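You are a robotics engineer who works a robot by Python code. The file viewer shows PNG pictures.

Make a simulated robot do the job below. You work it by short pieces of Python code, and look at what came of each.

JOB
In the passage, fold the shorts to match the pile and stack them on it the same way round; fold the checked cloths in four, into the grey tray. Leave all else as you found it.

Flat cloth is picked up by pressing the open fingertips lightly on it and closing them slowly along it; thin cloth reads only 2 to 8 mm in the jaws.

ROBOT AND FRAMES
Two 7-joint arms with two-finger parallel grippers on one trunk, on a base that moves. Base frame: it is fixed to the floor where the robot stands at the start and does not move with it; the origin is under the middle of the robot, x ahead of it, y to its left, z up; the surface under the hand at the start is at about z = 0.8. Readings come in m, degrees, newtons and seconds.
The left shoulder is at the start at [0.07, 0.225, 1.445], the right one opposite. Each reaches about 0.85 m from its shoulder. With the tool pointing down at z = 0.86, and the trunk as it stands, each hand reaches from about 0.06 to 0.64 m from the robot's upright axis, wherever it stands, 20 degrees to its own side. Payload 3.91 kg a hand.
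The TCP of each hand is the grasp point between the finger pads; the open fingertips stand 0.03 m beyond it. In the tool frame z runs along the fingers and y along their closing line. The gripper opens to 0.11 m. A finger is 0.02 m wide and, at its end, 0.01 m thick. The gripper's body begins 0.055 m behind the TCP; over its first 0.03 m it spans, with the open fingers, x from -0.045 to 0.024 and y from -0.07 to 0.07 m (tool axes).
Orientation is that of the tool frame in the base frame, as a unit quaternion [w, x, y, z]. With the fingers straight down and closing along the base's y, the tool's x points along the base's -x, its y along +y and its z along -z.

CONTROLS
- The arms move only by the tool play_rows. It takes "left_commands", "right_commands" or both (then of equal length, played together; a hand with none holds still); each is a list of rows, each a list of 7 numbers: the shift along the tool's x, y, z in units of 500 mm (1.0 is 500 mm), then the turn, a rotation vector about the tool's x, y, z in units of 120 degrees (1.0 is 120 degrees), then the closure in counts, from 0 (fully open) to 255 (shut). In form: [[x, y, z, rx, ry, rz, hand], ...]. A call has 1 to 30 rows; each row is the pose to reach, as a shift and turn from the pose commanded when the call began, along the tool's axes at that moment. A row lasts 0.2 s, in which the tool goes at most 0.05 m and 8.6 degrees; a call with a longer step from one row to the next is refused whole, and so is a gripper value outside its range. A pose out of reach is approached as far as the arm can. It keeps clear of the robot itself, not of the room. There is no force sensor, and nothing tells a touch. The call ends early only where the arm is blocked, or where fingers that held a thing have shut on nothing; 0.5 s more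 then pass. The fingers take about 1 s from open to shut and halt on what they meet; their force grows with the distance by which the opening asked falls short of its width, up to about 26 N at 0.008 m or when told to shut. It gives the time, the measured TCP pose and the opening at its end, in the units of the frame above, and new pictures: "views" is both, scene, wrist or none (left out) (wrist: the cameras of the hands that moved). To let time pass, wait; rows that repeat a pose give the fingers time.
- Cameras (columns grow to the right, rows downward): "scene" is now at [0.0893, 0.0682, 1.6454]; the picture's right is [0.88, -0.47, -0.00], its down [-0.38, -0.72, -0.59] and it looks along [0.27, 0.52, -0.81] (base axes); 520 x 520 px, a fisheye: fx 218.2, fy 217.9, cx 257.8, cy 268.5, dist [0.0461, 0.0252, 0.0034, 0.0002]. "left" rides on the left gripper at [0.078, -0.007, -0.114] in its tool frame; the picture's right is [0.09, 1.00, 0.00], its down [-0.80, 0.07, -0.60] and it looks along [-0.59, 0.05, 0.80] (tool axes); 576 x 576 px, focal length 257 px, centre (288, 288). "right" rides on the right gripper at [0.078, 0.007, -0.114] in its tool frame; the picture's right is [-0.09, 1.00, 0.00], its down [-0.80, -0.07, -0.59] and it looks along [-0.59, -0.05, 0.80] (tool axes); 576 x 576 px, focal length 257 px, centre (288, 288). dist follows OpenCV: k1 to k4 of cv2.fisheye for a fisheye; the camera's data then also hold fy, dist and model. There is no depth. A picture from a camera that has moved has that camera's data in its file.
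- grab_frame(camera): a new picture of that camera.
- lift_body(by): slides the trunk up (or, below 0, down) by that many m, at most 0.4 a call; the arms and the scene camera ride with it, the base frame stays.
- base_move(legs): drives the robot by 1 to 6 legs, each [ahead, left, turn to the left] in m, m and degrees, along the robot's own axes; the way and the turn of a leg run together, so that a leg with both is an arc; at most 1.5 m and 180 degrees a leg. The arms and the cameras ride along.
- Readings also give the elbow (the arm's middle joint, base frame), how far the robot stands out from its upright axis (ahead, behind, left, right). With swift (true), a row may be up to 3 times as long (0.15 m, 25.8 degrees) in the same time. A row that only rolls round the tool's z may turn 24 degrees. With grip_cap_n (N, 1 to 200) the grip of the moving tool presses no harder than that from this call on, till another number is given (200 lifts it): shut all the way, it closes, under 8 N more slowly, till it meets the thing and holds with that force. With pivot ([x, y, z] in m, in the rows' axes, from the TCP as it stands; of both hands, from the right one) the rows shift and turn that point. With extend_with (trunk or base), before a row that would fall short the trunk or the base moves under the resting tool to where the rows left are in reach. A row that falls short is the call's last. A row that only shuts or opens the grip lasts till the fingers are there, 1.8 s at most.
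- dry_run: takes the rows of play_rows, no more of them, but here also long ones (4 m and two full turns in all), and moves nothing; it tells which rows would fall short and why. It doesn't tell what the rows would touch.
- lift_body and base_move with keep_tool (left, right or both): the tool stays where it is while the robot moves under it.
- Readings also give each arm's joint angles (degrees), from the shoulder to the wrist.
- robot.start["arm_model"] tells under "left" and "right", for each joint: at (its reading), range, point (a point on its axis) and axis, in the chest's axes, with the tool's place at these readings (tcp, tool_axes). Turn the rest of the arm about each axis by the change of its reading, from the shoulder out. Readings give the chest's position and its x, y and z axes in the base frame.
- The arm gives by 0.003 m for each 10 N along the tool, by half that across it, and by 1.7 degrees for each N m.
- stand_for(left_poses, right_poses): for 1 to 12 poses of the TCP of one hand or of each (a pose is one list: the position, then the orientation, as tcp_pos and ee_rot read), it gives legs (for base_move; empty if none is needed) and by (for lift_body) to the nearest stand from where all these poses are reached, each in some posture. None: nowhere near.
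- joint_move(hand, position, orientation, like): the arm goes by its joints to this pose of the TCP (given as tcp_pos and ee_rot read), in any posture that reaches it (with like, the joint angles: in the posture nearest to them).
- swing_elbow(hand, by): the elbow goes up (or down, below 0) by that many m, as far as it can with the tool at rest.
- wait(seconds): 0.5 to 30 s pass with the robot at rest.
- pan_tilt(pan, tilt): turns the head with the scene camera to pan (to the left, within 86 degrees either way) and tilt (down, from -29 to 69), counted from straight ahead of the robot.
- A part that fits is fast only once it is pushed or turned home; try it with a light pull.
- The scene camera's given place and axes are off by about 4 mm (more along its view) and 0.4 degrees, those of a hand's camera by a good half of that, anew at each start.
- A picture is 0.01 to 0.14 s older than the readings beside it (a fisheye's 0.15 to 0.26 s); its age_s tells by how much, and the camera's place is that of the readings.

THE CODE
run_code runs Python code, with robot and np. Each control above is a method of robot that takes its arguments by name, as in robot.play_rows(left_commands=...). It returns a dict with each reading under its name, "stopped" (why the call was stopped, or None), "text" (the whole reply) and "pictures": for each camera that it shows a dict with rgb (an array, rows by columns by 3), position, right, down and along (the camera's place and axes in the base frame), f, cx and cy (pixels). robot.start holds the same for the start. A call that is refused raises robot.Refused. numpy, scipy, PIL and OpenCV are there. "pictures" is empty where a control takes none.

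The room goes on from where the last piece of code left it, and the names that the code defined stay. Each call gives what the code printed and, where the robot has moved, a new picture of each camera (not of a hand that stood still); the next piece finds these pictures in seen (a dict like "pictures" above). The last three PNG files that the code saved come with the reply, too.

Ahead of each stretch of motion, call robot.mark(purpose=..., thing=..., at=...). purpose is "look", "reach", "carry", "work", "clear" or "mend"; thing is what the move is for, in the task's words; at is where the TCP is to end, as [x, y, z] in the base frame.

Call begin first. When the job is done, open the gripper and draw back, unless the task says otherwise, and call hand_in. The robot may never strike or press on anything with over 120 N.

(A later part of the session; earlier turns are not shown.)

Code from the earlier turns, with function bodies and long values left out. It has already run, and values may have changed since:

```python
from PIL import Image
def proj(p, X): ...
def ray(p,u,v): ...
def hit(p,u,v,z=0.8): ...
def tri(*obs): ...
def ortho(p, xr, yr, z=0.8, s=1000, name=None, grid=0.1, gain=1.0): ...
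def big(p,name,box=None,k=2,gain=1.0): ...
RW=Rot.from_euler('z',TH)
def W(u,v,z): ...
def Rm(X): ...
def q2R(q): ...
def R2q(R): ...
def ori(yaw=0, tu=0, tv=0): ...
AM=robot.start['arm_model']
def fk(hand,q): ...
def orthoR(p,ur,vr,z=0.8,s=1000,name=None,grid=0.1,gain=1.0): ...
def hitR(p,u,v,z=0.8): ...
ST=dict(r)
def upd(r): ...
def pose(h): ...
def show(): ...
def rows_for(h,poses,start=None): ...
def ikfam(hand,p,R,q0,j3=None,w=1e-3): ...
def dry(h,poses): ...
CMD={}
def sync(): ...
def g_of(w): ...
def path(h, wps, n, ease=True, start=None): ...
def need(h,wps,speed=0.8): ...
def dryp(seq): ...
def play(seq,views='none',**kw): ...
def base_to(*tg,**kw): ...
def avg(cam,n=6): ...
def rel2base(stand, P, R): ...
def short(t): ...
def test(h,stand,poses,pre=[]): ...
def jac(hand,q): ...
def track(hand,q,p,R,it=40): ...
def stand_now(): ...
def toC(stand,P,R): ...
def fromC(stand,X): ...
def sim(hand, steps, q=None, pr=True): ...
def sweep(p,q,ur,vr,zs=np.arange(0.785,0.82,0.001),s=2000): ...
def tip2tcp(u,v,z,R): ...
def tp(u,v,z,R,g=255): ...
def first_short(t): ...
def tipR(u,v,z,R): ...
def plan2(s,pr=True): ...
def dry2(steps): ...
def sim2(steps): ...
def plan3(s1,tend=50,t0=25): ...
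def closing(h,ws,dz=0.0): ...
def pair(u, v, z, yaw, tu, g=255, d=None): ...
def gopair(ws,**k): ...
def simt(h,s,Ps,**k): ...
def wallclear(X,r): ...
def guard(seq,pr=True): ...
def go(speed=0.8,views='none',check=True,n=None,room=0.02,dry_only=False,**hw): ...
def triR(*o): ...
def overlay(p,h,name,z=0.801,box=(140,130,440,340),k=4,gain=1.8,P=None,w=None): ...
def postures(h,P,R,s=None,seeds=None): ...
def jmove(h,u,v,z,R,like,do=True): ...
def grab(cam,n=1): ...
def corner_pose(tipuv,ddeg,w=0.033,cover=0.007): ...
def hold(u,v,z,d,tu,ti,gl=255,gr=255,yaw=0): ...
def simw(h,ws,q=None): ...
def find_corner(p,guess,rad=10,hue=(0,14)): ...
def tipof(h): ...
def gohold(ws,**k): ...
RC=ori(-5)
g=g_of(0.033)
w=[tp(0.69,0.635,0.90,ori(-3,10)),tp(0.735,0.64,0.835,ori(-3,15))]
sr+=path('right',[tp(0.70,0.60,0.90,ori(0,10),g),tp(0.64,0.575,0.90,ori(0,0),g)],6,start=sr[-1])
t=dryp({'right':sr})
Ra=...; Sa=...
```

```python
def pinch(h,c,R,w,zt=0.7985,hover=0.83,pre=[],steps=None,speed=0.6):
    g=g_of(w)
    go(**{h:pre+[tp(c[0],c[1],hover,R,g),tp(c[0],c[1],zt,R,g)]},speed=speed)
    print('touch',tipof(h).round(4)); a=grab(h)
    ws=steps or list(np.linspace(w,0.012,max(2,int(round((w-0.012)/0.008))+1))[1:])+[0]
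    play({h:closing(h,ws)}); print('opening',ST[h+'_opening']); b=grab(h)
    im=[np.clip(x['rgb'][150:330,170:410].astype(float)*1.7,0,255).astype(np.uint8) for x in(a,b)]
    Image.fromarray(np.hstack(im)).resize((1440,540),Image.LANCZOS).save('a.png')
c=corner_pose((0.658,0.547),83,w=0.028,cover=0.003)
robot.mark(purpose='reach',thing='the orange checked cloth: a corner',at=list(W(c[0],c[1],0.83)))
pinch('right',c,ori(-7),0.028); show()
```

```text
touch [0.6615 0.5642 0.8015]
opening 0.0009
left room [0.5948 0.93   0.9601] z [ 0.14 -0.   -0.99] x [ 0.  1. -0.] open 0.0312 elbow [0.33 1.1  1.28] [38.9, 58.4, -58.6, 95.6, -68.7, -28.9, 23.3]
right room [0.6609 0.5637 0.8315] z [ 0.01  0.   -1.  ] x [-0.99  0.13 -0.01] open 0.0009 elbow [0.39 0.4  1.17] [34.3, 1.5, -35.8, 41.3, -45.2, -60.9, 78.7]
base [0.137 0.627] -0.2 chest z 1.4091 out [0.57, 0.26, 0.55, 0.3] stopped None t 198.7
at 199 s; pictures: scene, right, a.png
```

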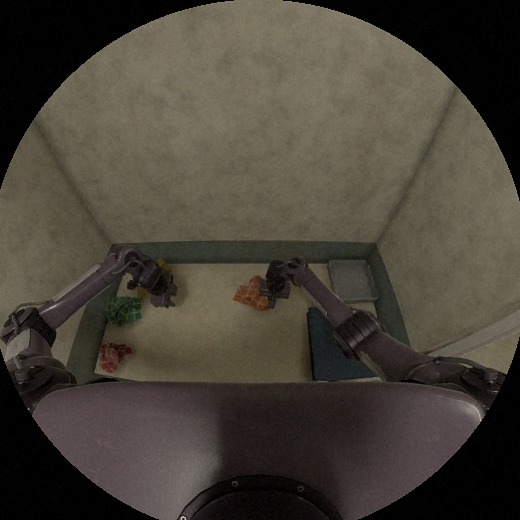

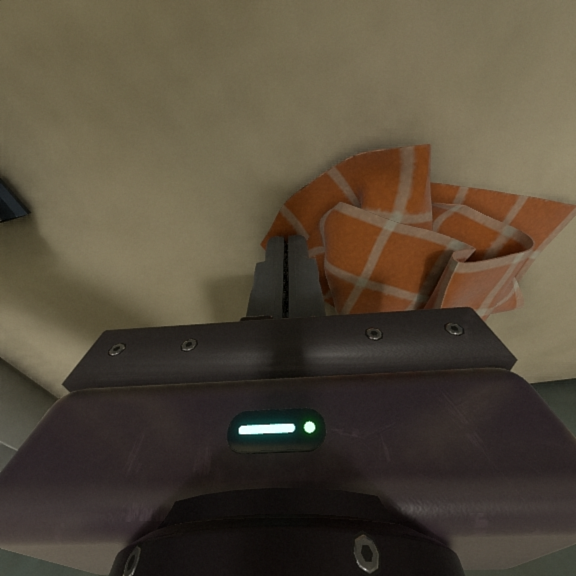

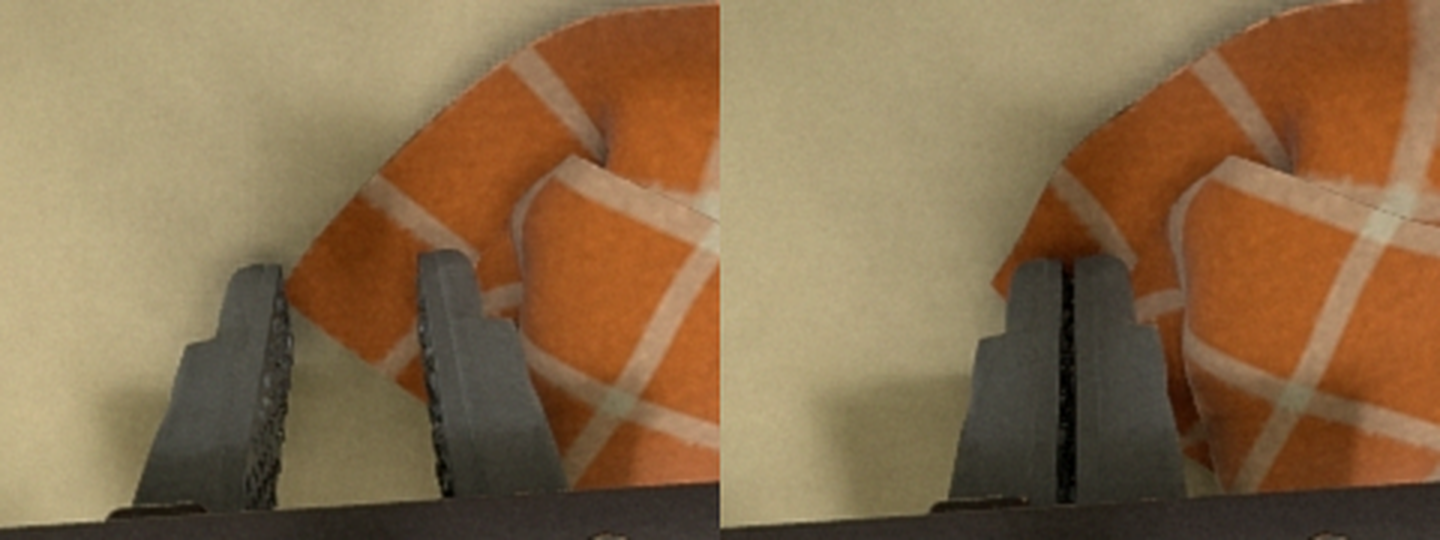

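```python
robot.mark(purpose='mend',thing='the orange checked cloth: pinch missed, take the corner again',at=list(W(0.672,0.57,0.83)))
g=g_of(0.032); p,R=CMD['right']
sr=[(p,R,g_of(0.026))]; sr+=path('right',[tp(0.664,0.566,0.83,ori(-15),g),tp(0.672,0.57,0.835,ori(-35),g)],5,start=sr[-1])
play({'right':sr}); show()
Ra=grab('right',2); overlay(Ra,'right','a.png',gain=1.8)
orthoR(Ra,(0.6,0.76),(0.5,0.68),z=0.801,name='c.png',gain=1.8,grid=0.02,s=5500)
```

```text
left room [0.595  0.9299 0.96  ] z [ 0.14 -0.   -0.99] x [ 0.  1. -0.] open 0.0312 elbow [0.33 1.1  1.28] [38.9, 58.5, -58.6, 95.7, -68.7, -28.9, 23.3]
right room [0.6719 0.5694 0.8658] z [-0.  0. -1.] x [-0.82  0.58  0.  ] open 0.0327 elbow [0.37 0.42 1.16] [30.7, -1.6, -24.6, 48.3, -41.2, -73.0, 96.9]
base [0.137 0.627] -0.2 chest z 1.409 out [0.59, 0.26, 0.55, 0.28] stopped None t 201.0
at 201 s; pictures: scene, right, a.png, c.png
```

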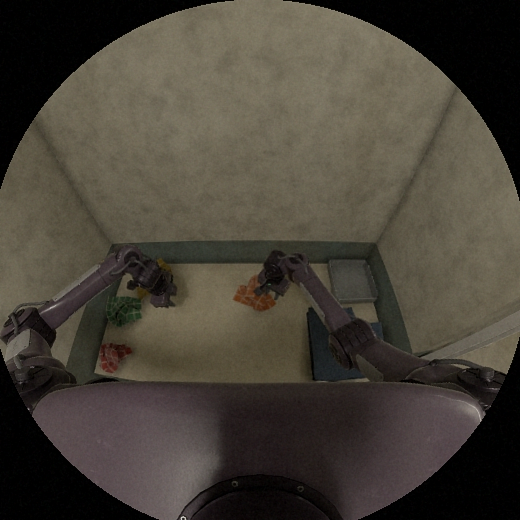

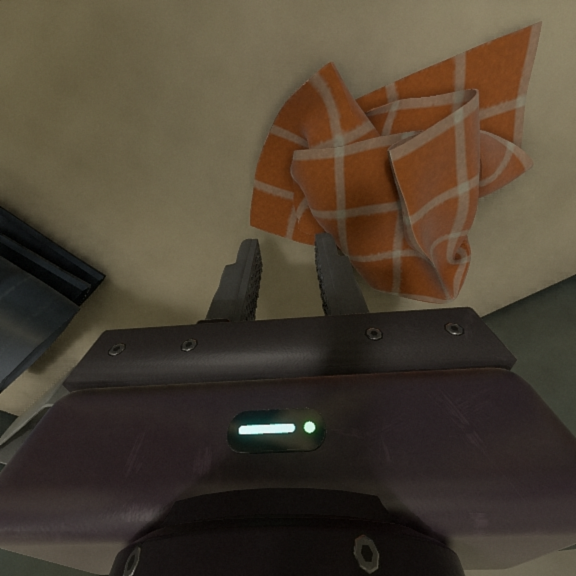

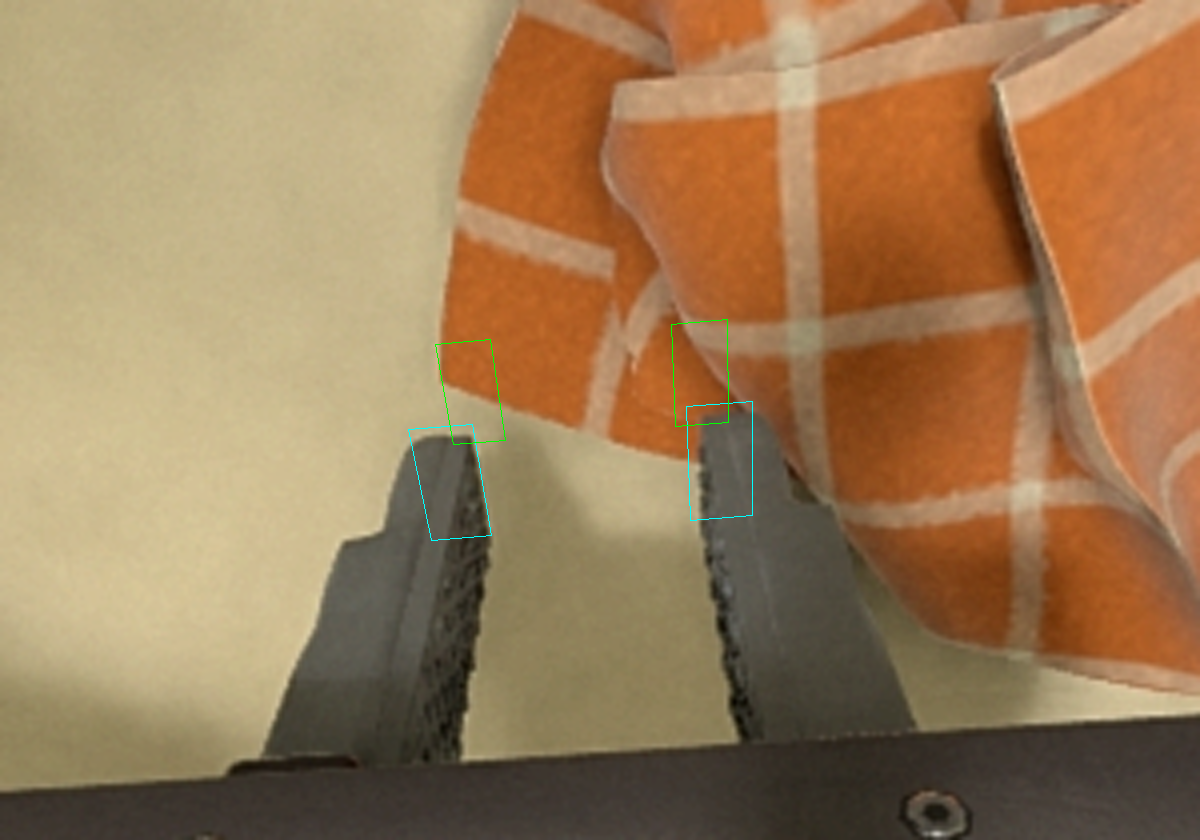

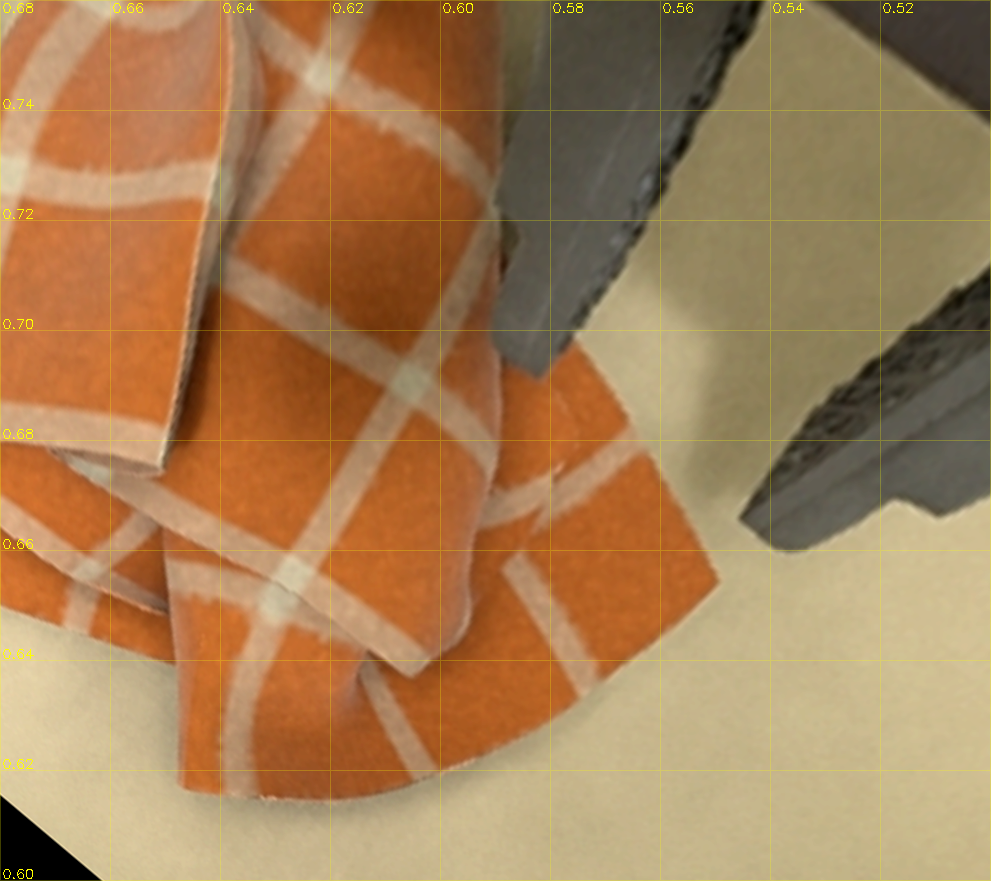

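```python
pinch('right',(0.6495,0.5705),ori(22),0.031,pre=[tp(0.66,0.57,0.835,ori(-5),g_of(0.031))],hover=0.82,speed=0.9,zt=0.798); show()
```

```text
touch [0.6506 0.5702 0.8015]
opening 0.0019
left room [0.5946 0.9301 0.9602] z [ 0.14 -0.   -0.99] x [ 0.  1. -0.] open 0.0312 elbow [0.33 1.1  1.28] [38.9, 58.4, -58.6, 95.5, -68.8, -28.9, 23.3]
right room [0.6505 0.5715 0.8315] z [ 0.  0. -1.] x [-0.93 -0.38 -0.  ] open 0.0019 elbow [0.4  0.4  1.18] [36.8, 2.3, -43.1, 40.5, -51.4, -56.4, 59.8]
base [0.137 0.627] -0.2 chest z 1.4091 out [0.56, 0.26, 0.55, 0.3] stopped None t 210.4
at 210 s; pictures: scene, right, a.png
```

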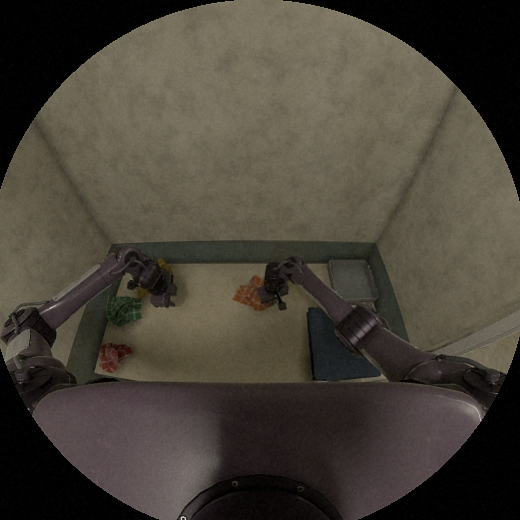

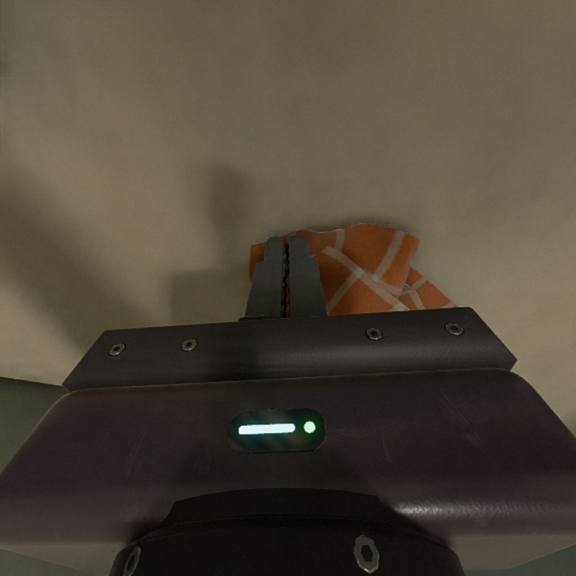

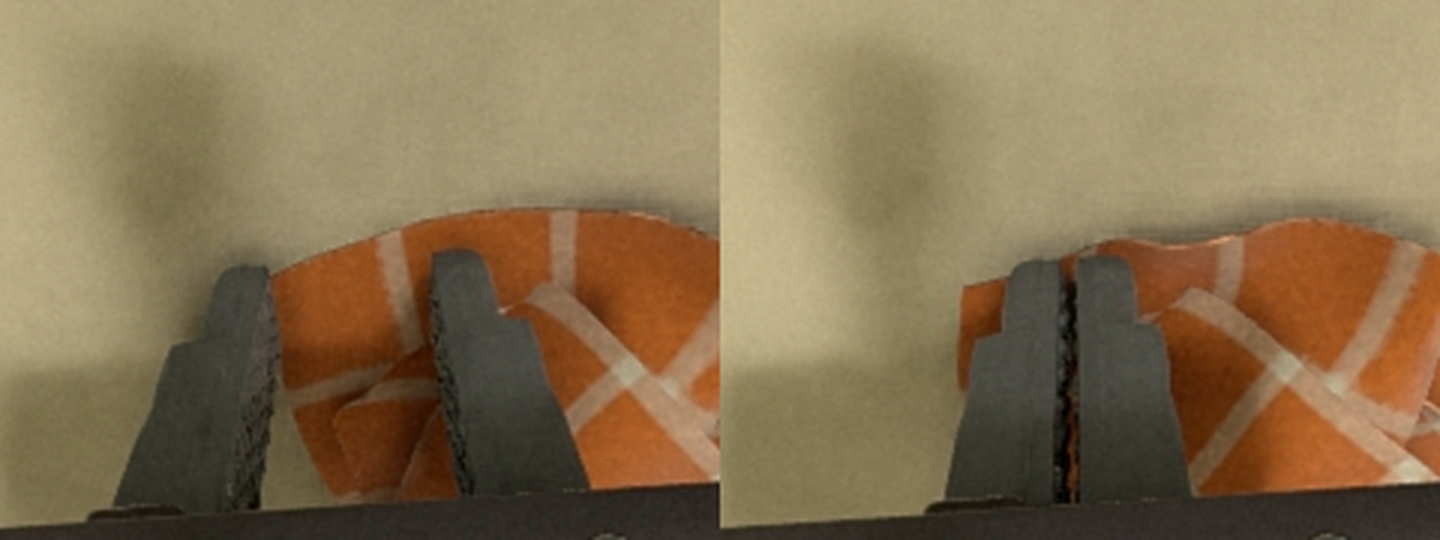

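```python
robot.mark(purpose='reach',thing='the orange checked cloth: the neighbouring corner',at=list(W(0.665,0.72,0.83)))
g=g_of(0.036)
kw=dict(right=[tp(0.64,0.56,0.83,ori(15)),tp(0.60,0.505,0.835,ori(-15))],left=[tp(0.64,0.82,0.90,ori(-130,3),g),tp(0.665,0.735,0.865,ori(-160),g)])
go(dry_only=True,**kw); go(speed=0.9,**kw); show()
La=grab('left',2); overlay(La,'left','a.png',gain=1.5)
orthoR(La,(0.56,0.78),(0.58,0.8),z=0.801,name='c.png',gain=1.5,grid=0.02,s=4500)
```

```text
right least wall room 0.145 hand row 0 end q [ 18   9 -21  68 -64 -74  96]
   left least wall room 0.106 hand row 12 end q [ 57  16 -79  52 -70 -25 -41]
every row is in reach
left room [0.6648 0.7339 0.8959] z [ 0. -0. -1.] x [ 0.94  0.35 -0.  ] open 0.0342 elbow [0.45 0.92 1.25] [56.4, 16.5, -78.4, 53.8, -70.1, -25.9, -40.2]
right room [0.6007 0.5045 0.8647] z [ 0. -0. -1.] x [-0.97  0.26 -0.  ] open 0.0 elbow [0.32 0.36 1.13] [18.3, 9.8, -22.7, 69.0, -64.3, -72.7, 97.2]
base [0.137 0.627] -0.2 chest z 1.4094 out [0.62, 0.26, 0.37, 0.34] stopped None t 214.0
at 214 s; pictures: scene, right, left, a.png, c.png
```

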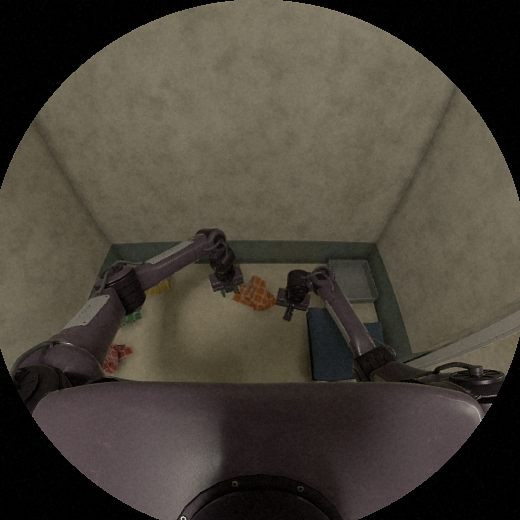

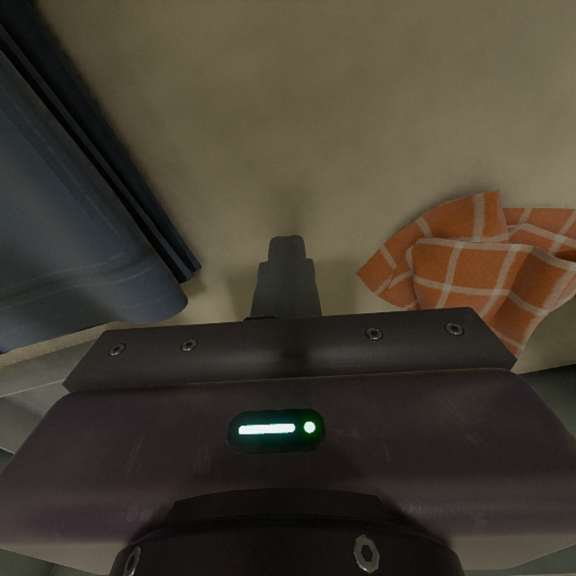

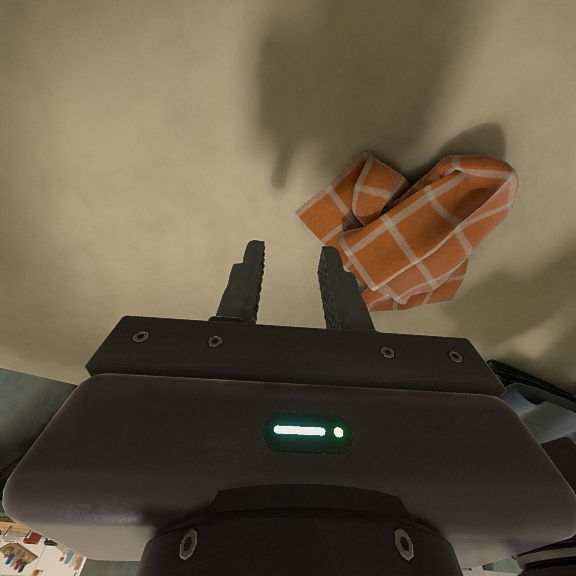

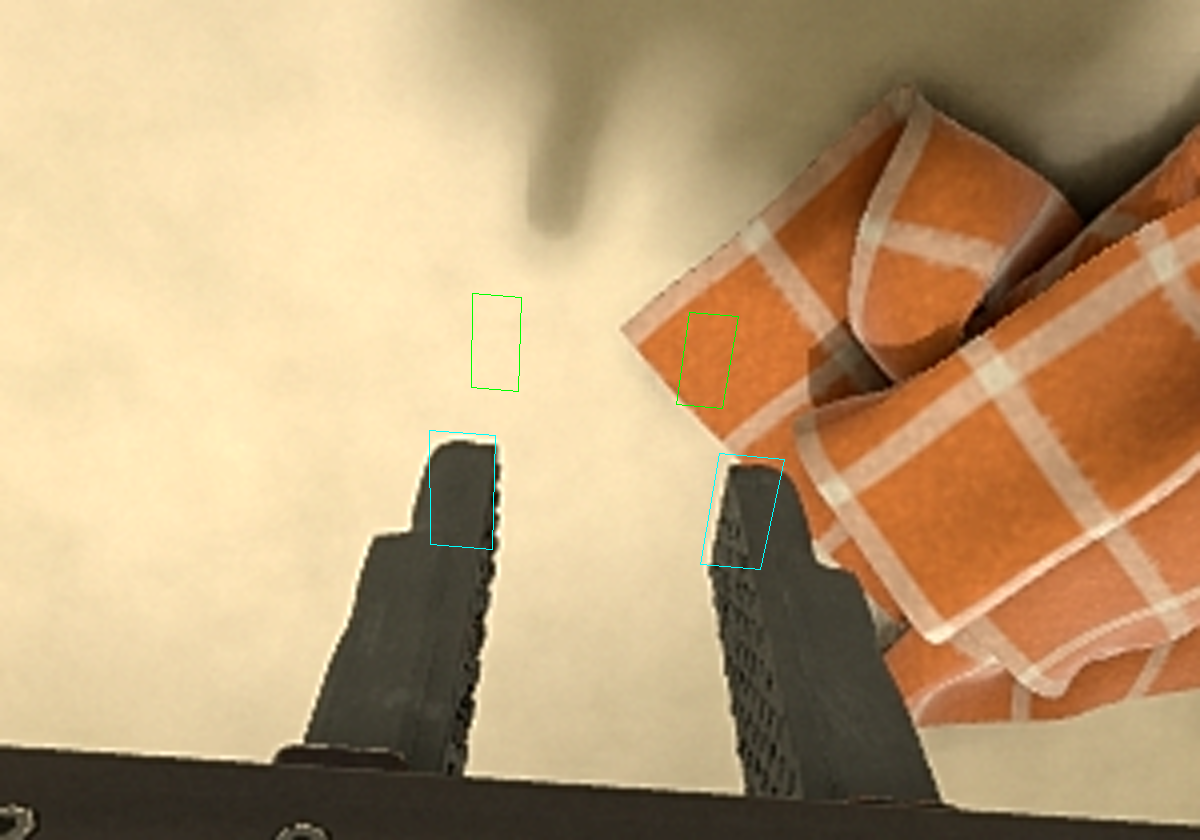

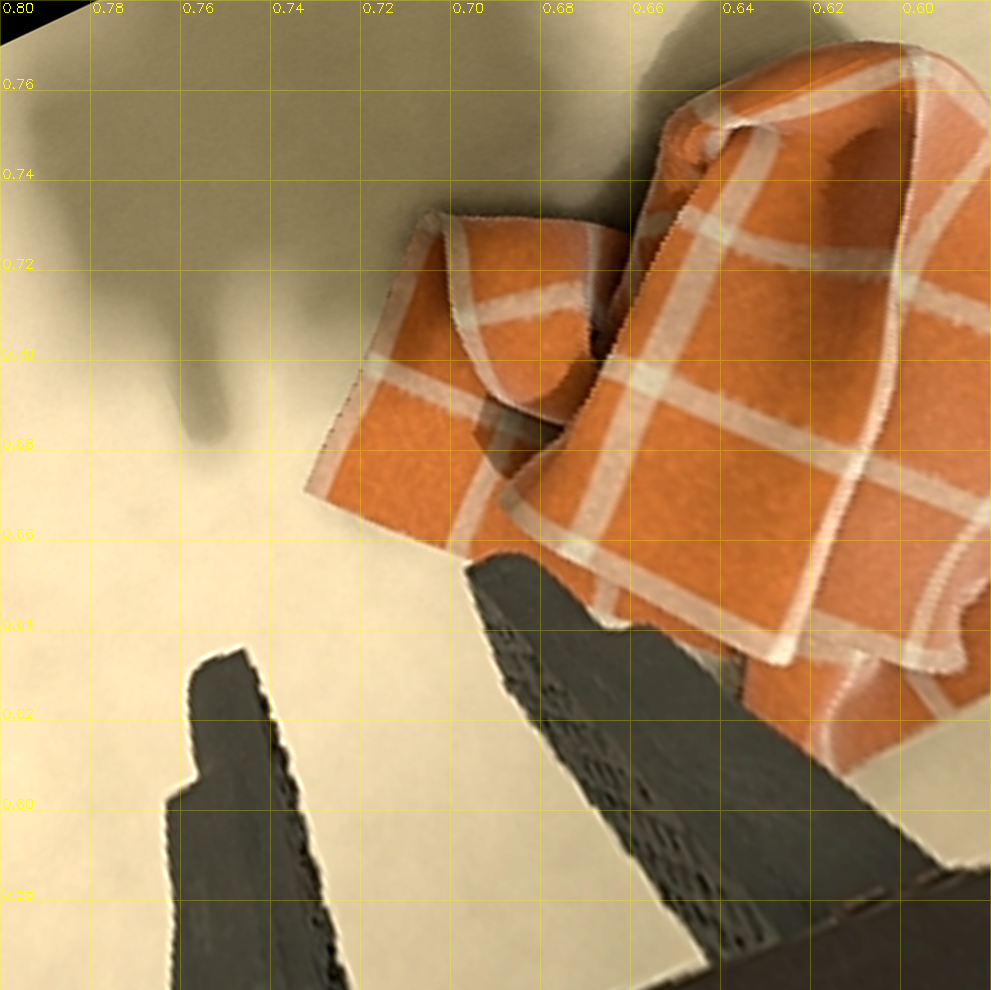

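```python
def tilt_of(h,ddeg):
    z=(RW.inv()*pose(h)[1]).apply([0,0,1]); return round(np.degrees(z[0]*np.cos(np.radians(ddeg))+z[1]*np.sin(np.radians(ddeg))),2)
def scoop(h,tip,ddeg,yaw,depth=0.033,gap=0.004,tilt=2.0,zt=0.798,pre=[],hover=0.825,speed=0.7,other=None):
    # outer finger starts on the table 'gap' outside the edge; the inner one rests 'depth' inside it
    d=np.array([np.cos(np.radians(ddeg)),np.sin(np.radians(ddeg))]); w=depth+gap; g=g_of(w)
    R=ori(yaw,tilt*d[0],tilt*d[1]); inner=np.array(tip)+d*depth; c=inner-d*w/2
    go(**{h:pre+[tp(c[0],c[1],hover,R,g),tp(c[0],c[1],zt,R,g)]},speed=speed)
    print('touch',tipof(h).round(4),'tilt',tilt_of(h,ddeg),'open',ST[h+'_opening']); a=grab(h)
    rows=[]
    for x in list(np.linspace(w,0.012,int((w-0.012)/0.0035)+1)[1:])+[0.003]:
        c=inner-d*x/2; rows.append(tp(c[0],c[1],zt,R,g_of(x) if x>0.01 else 255))
    rows.append(rows[-1])
    play({h:rows}); print('opening',ST[h+'_opening'],tipof(h).round(4)); b=grab(h)
    im=[np.clip(x['rgb'][150:330,170:410].astype(float)*1.7,0,255).astype(np.uint8) for x in(a,b)]
    Image.fromarray(np.hstack(im)).resize((1440,540),Image.LANCZOS).save('a.png')
robot.mark(purpose='mend',thing='the orange checked cloth: take the left corner',at=list(W(0.682,0.704,0.83)))
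scoop('left',(0.671,0.732),-68,-158)
```

```text
touch [0.6768 0.7172 0.8009] tilt 1.89 open 0.0374
opening 0.0022 [0.685  0.7019 0.8011]
at 217 s; pictures: scene, left, a.png
```

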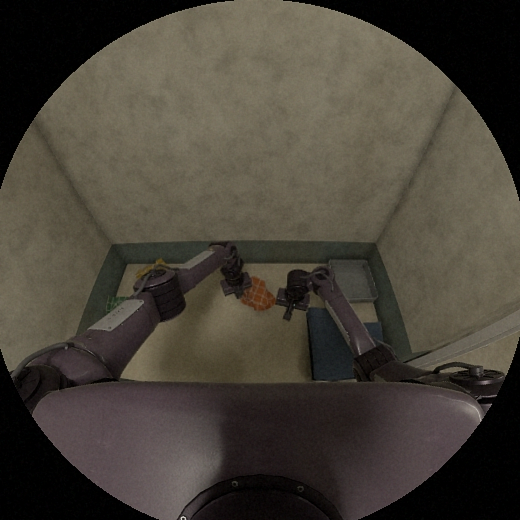

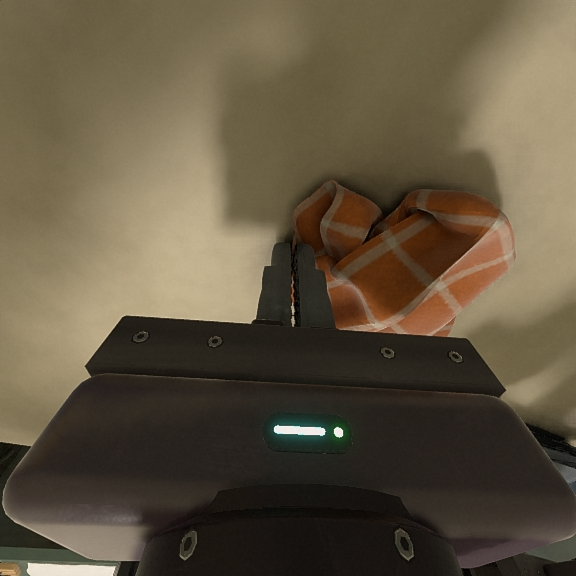

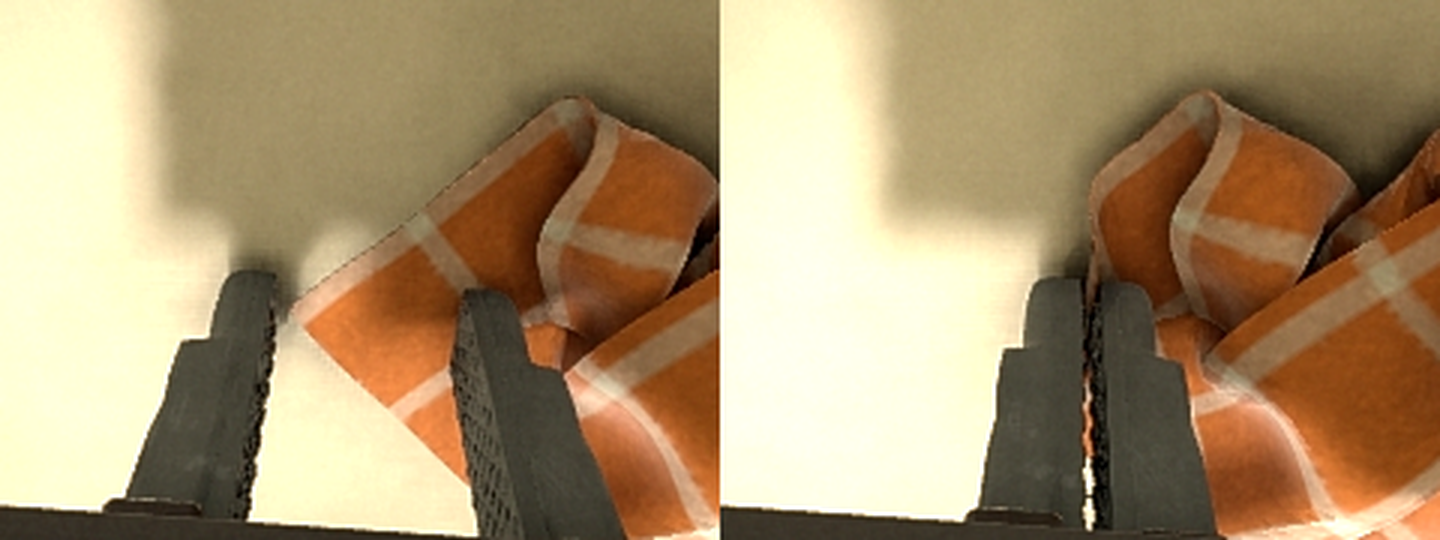

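```python
robot.mark(purpose='reach',thing='the orange checked cloth: the right corner',at=list(W(0.65,0.58,0.83)))
g=g_of(0.038)
kw=dict(left=[tp(0.68,0.712,0.825,ori(-156)),tp(0.635,0.80,0.85,ori(-140))],right=[tp(0.62,0.53,0.85,ori(-8),g),tp(0.645,0.565,0.855,ori(0),g)])
go(speed=0.6,**kw); show()
Ra=grab('right',2); overlay(Ra,'right','a.png',gain=1.8)
orthoR(Ra,(0.56,0.78),(0.52,0.74),z=0.801,name='c.png',gain=1.8,grid=0.02,s=4500)
```

```text
left room [0.6348 0.7996 0.8806] z [ 0. -0. -1.] x [0.76 0.65 0.  ] open 0.0022 elbow [0.42 0.98 1.24] [49.4, 28.8, -73.3, 65.4, -68.6, -29.2, -24.0]
right room [0.6453 0.5642 0.8852] z [-0. -0. -1.] x [-1.    0.01  0.  ] open 0.038 elbow [0.37 0.4  1.16] [30.5, 2.8, -28.8, 55.4, -62.9, -71.8, 86.0]
base [0.137 0.627] -0.2 chest z 1.4094 out [0.58, 0.26, 0.43, 0.3] stopped None t 218.9
at 219 s; pictures: scene, right, left, a.png, c.png
```

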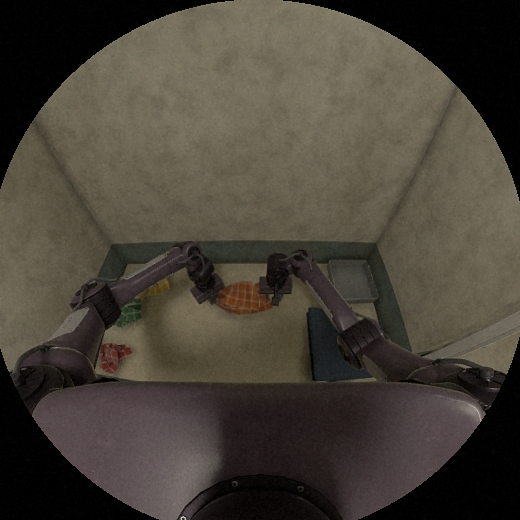

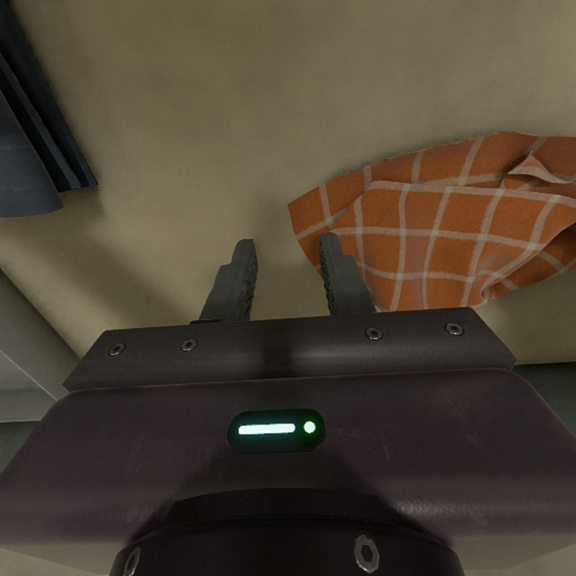

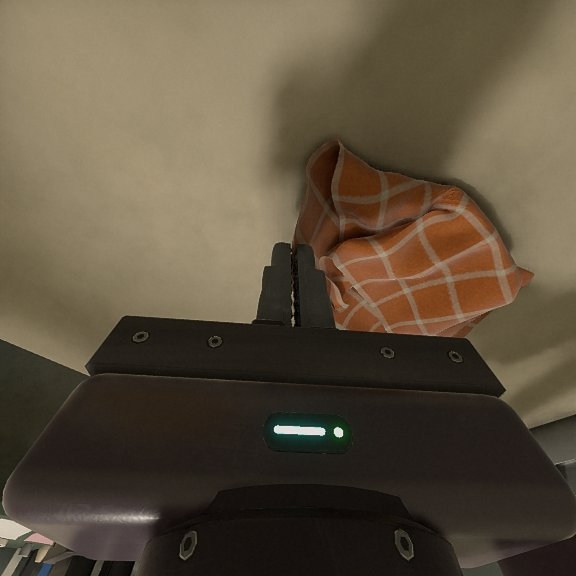

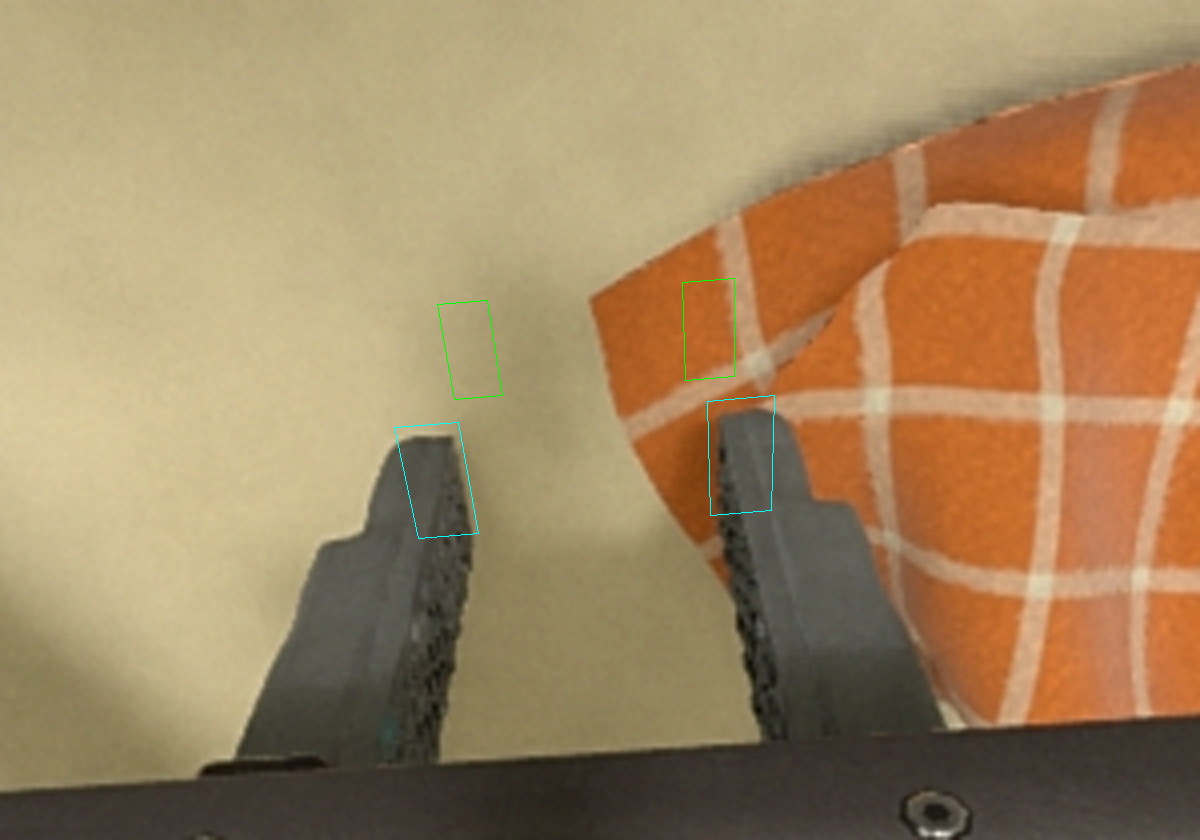

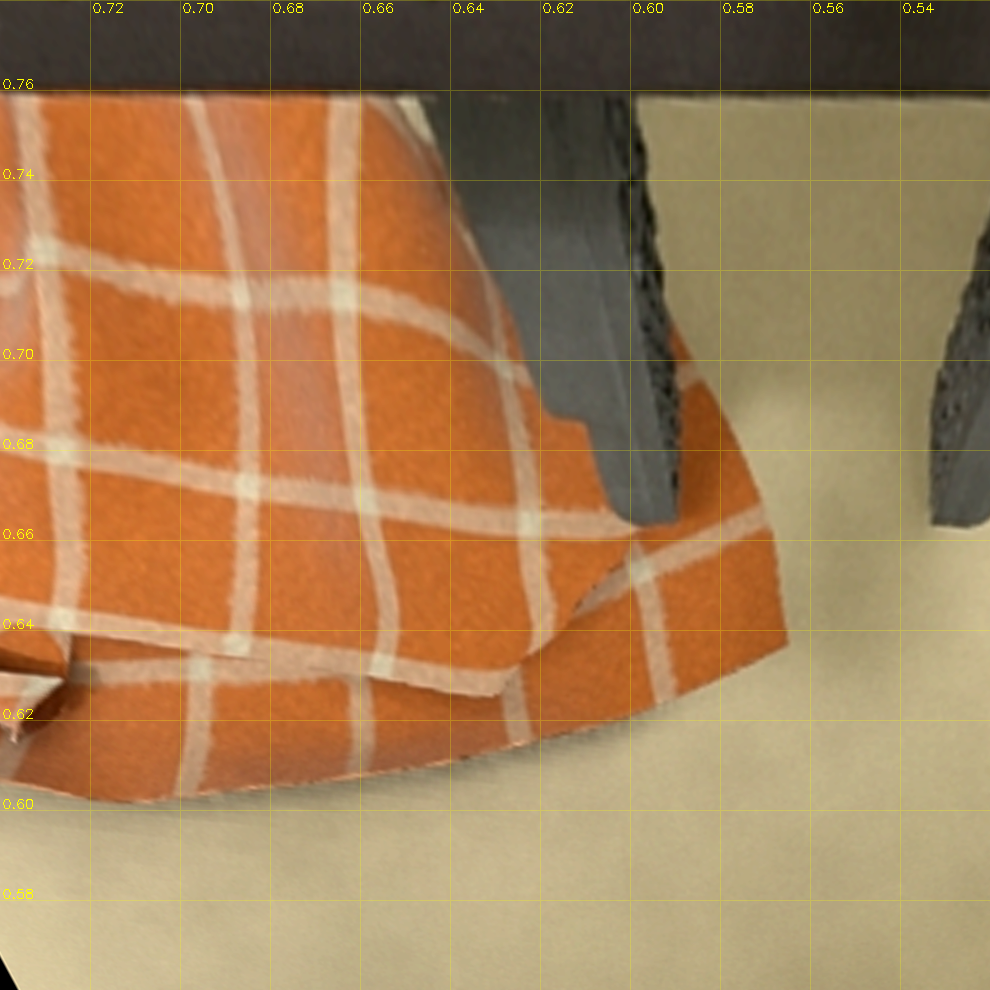

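```python
scoop('right',(0.637,0.565),61,-29)
```

```text
touch [0.6454 0.5784 0.801 ] tilt 2.11 open 0.038
opening 0.0018 [0.6538 0.5922 0.8013]
at 223 s; pictures: scene, right, a.png
```

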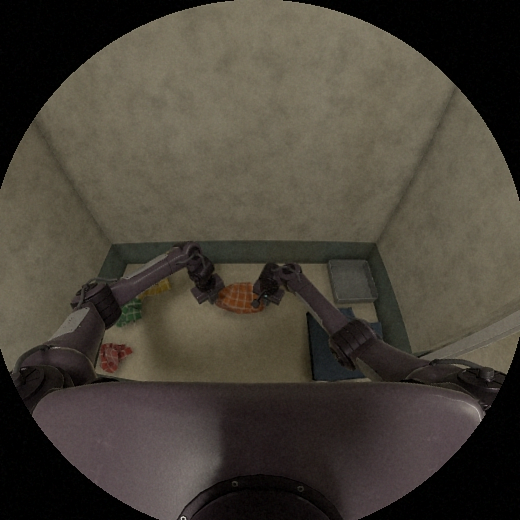

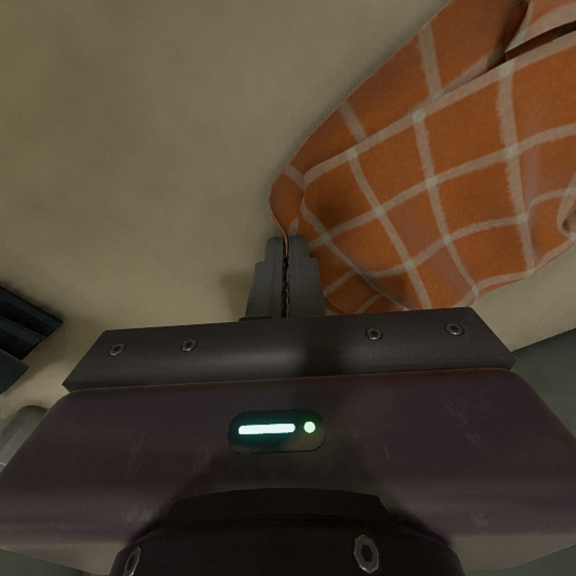

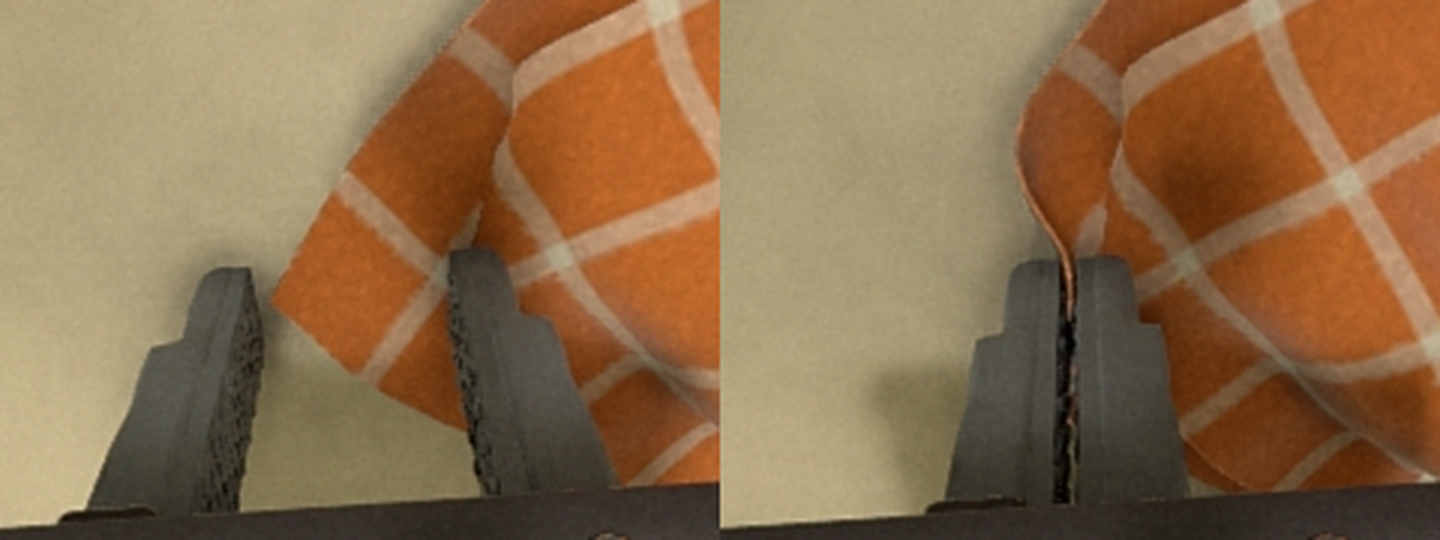

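```python
show()
```

```text
left room [0.6345 0.7993 0.8807] z [ 0. -0. -1.] x [0.77 0.64 0.  ] open 0.0022 elbow [0.42 0.98 1.24] [49.5, 28.5, -73.3, 65.0, -68.6, -29.1, -24.2]
right room [0.653  0.5912 0.8313] z [ 0.03  0.03 -1.  ] x [-0.87  0.49 -0.01] open 0.0018 elbow [0.37 0.42 1.16] [30.8, -1.0, -33.6, 44.3, -39.3, -63.1, 95.9]
base [0.137 0.627] -0.2 chest z 1.4097 out [0.58, 0.26, 0.43, 0.29] stopped None t 222.7
at 223 s; pictures: none, as the robot has not moved
```

```python
p=grab('scene',4); big(p,'a.png',k=2); orthoR(p,(0.3,0.9),(0.1,1.3),0.8,1100,'b.png')
```

```text
at 223 s; pictures: a.png, b.png
```

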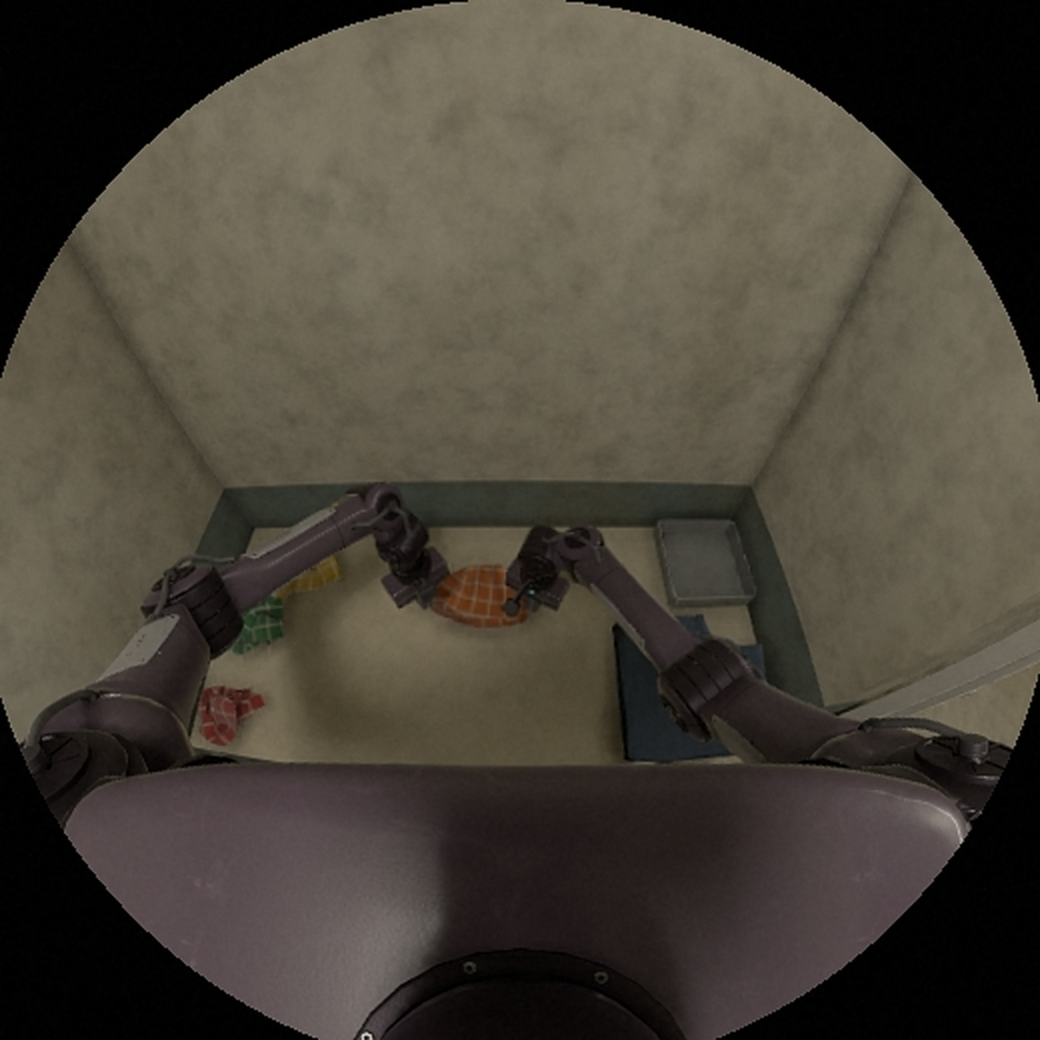

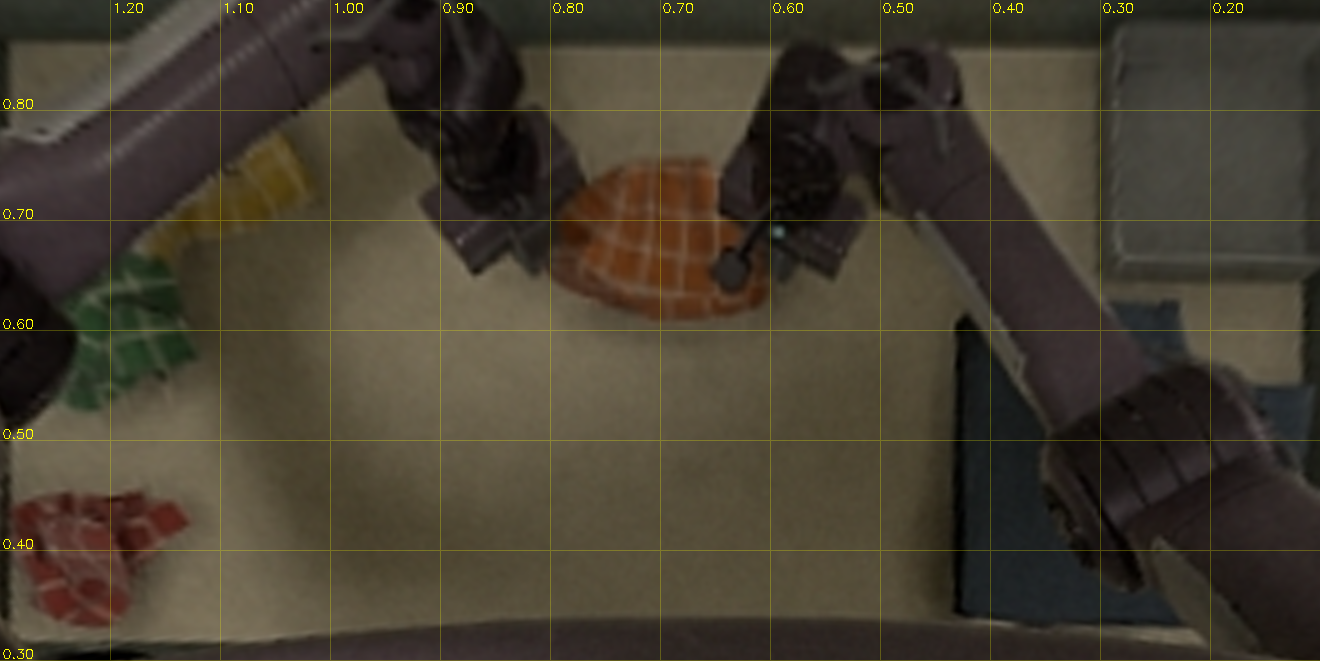

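```python
def hold(u,v,z,d,tu,ti=0,gl=255,gr=255,yl=-135,yr=-45):
    return tp(u,v+d/2,z,ori(yl,tu,-ti),gl),tp(u,v-d/2,z,ori(yr,tu,ti),gr)
ws=[(0.62,0.69,0.92,0.21,10,5),(0.57,0.68,1.08,0.214,30,10),(0.545,0.68,1.035,0.214,30,10),(0.605,0.68,1.005,0.214,30,10),(0.67,0.68,0.945,0.214,30,10),(0.74,0.68,0.888,0.214,30,10),(0.70,0.68,0.89,0.214,30,10),(0.645,0.68,0.865,0.214,30,10),(0.607,0.68,0.826,0.214,33,10),(0.585,0.68,0.817,0.214,35,10)]
s=stand_now()
ps=[hold(*w) for w in ws]
simw('left',[p[0] for p in ps]); simw('right',[p[1] for p in ps])
gohold(ws,dry_only=True)
print(np.array(AM['left']['range']))
big(grab('left'),'a.png',k=1.5,gain=1.4); big(grab('right'),'b.png',k=1.5,gain=1.4)
```

```text
left [0.615 0.798 0.949] q [ 46  43 -68  91 -67 -33 -12] err 0.000 elbow [0.38 1.04 1.25] wrist [0.59 0.85 1.2 ]
  left [0.555 0.792 1.106] q [ 46  64 -59 133 -67 -40   5] err 0.000 elbow [0.32 1.11 1.32] wrist [0.47 0.87 1.33]
  left [0.53  0.792 1.061] q [ 37  67 -64 133 -50 -46  -7] err 0.000 elbow [0.3  1.12 1.31] wrist [0.44 0.88 1.28]
  left [0.59  0.792 1.031] q [ 39  60 -65 120 -46 -43 -15] err 0.000 elbow [0.32 1.1  1.29] wrist [0.49 0.88 1.25]
  left [0.655 0.792 0.971] q [ 39  51 -68 100 -37 -38 -28] err 0.000 elbow [0.35 1.07 1.26] wrist [0.54 0.88 1.19]
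  left [0.725 0.792 0.914] q [ 43  38 -70  76 -31 -29 -38] err 0.000 elbow [0.38 1.02 1.23] wrist [0.6  0.87 1.13]
  left [0.685 0.792 0.916] q [ 39  43 -71  86 -29 -33 -36] err 0.000 elbow [0.36 1.04 1.24] wrist [0.57 0.87 1.13]
  left [0.63  0.792 0.891] q [ 34  48 -75  93 -20 -35 -38] err 0.000 elbow [0.33 1.06 1.23] wrist [0.51 0.88 1.1 ]
  left [0.591 0.792 0.851] q [ 28  48 -81  92  -3 -35 -46] err 0.000 elbow [0.31 1.06 1.22] wrist [0.46 0.88 1.05]
  left [0.568 0.792 0.841] q [ 26  48 -84  93   5 -35 -49] err 0.000 elbow [0.3  1.06 1.22] wrist [0.42 0.87 1.04]
  right [0.615 0.582 0.949] q [ 11   0 -18  86 -52 -84 115] err 0.000 elbow [0.28 0.41 1.12] wrist [0.56 0.5  1.14]
  right [0.555 0.568 1.106] q [ -6  -3 -14 127 -59 -91 116] err 0.000 elbow [0.2  0.42 1.11] wrist [0.44 0.47 1.24]
  right [0.53  0.568 1.061] q [ -3  19 -26 127 -56 -80 135] err 0.000 elbow [0.21 0.31 1.12] wrist [0.43 0.46 1.22]
  right [0.59  0.568 1.031] q [  9  23 -33 114 -49 -71 135] err 0.000 elbow [0.27 0.29 1.14] wrist [0.49 0.46 1.2 ]
  right [0.655 0.568 0.971] q [ 21  25 -44  95 -34 -59 128] err 0.000 elbow [0.32 0.28 1.16] wrist [0.54 0.47 1.15]
  right [0.725 0.568 0.914] q [ 30  18 -50  71 -26 -46 120] err 0.000 elbow [0.36 0.32 1.17] wrist [0.59 0.48 1.11]
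  right [0.685 0.568 0.916] q [ 25  22 -51  81 -24 -50 122] err 0.000 elbow [0.34 0.3  1.16] wrist [0.56 0.47 1.11]
  right [0.63  0.568 0.891] q [ 20  27 -57  88 -16 -50 121] err 0.000 elbow [0.31 0.28 1.15] wrist [0.5  0.47 1.08]
  right [0.591 0.568 0.851] q [ 17  29 -67  87   1 -45 117] err 0.000 elbow [0.3  0.27 1.15] wrist [0.45 0.48 1.04]
  right [0.568 0.568 0.841] q [ 16  31 -72  88  10 -44 114] err 0.000 elbow [0.29 0.26 1.15] wrist [0.42 0.48 1.02]
   left least wall room 0.107 hand row 16 end q [ 26  48 -84  93   5 -35 -49]
   right least wall room 0.087 elbow row 23 end q [ 16  31 -72  88  10 -44 114]
every row is in reach
[[ -66.  170.]
 [ -23.  147.]
 [-147.  147.]
 [   2.  144.]
 [ -84.   84.]
 [-115.  115.]
 [-172.  172.]]
at 223 s; pictures: scene, a.png, b.png
```

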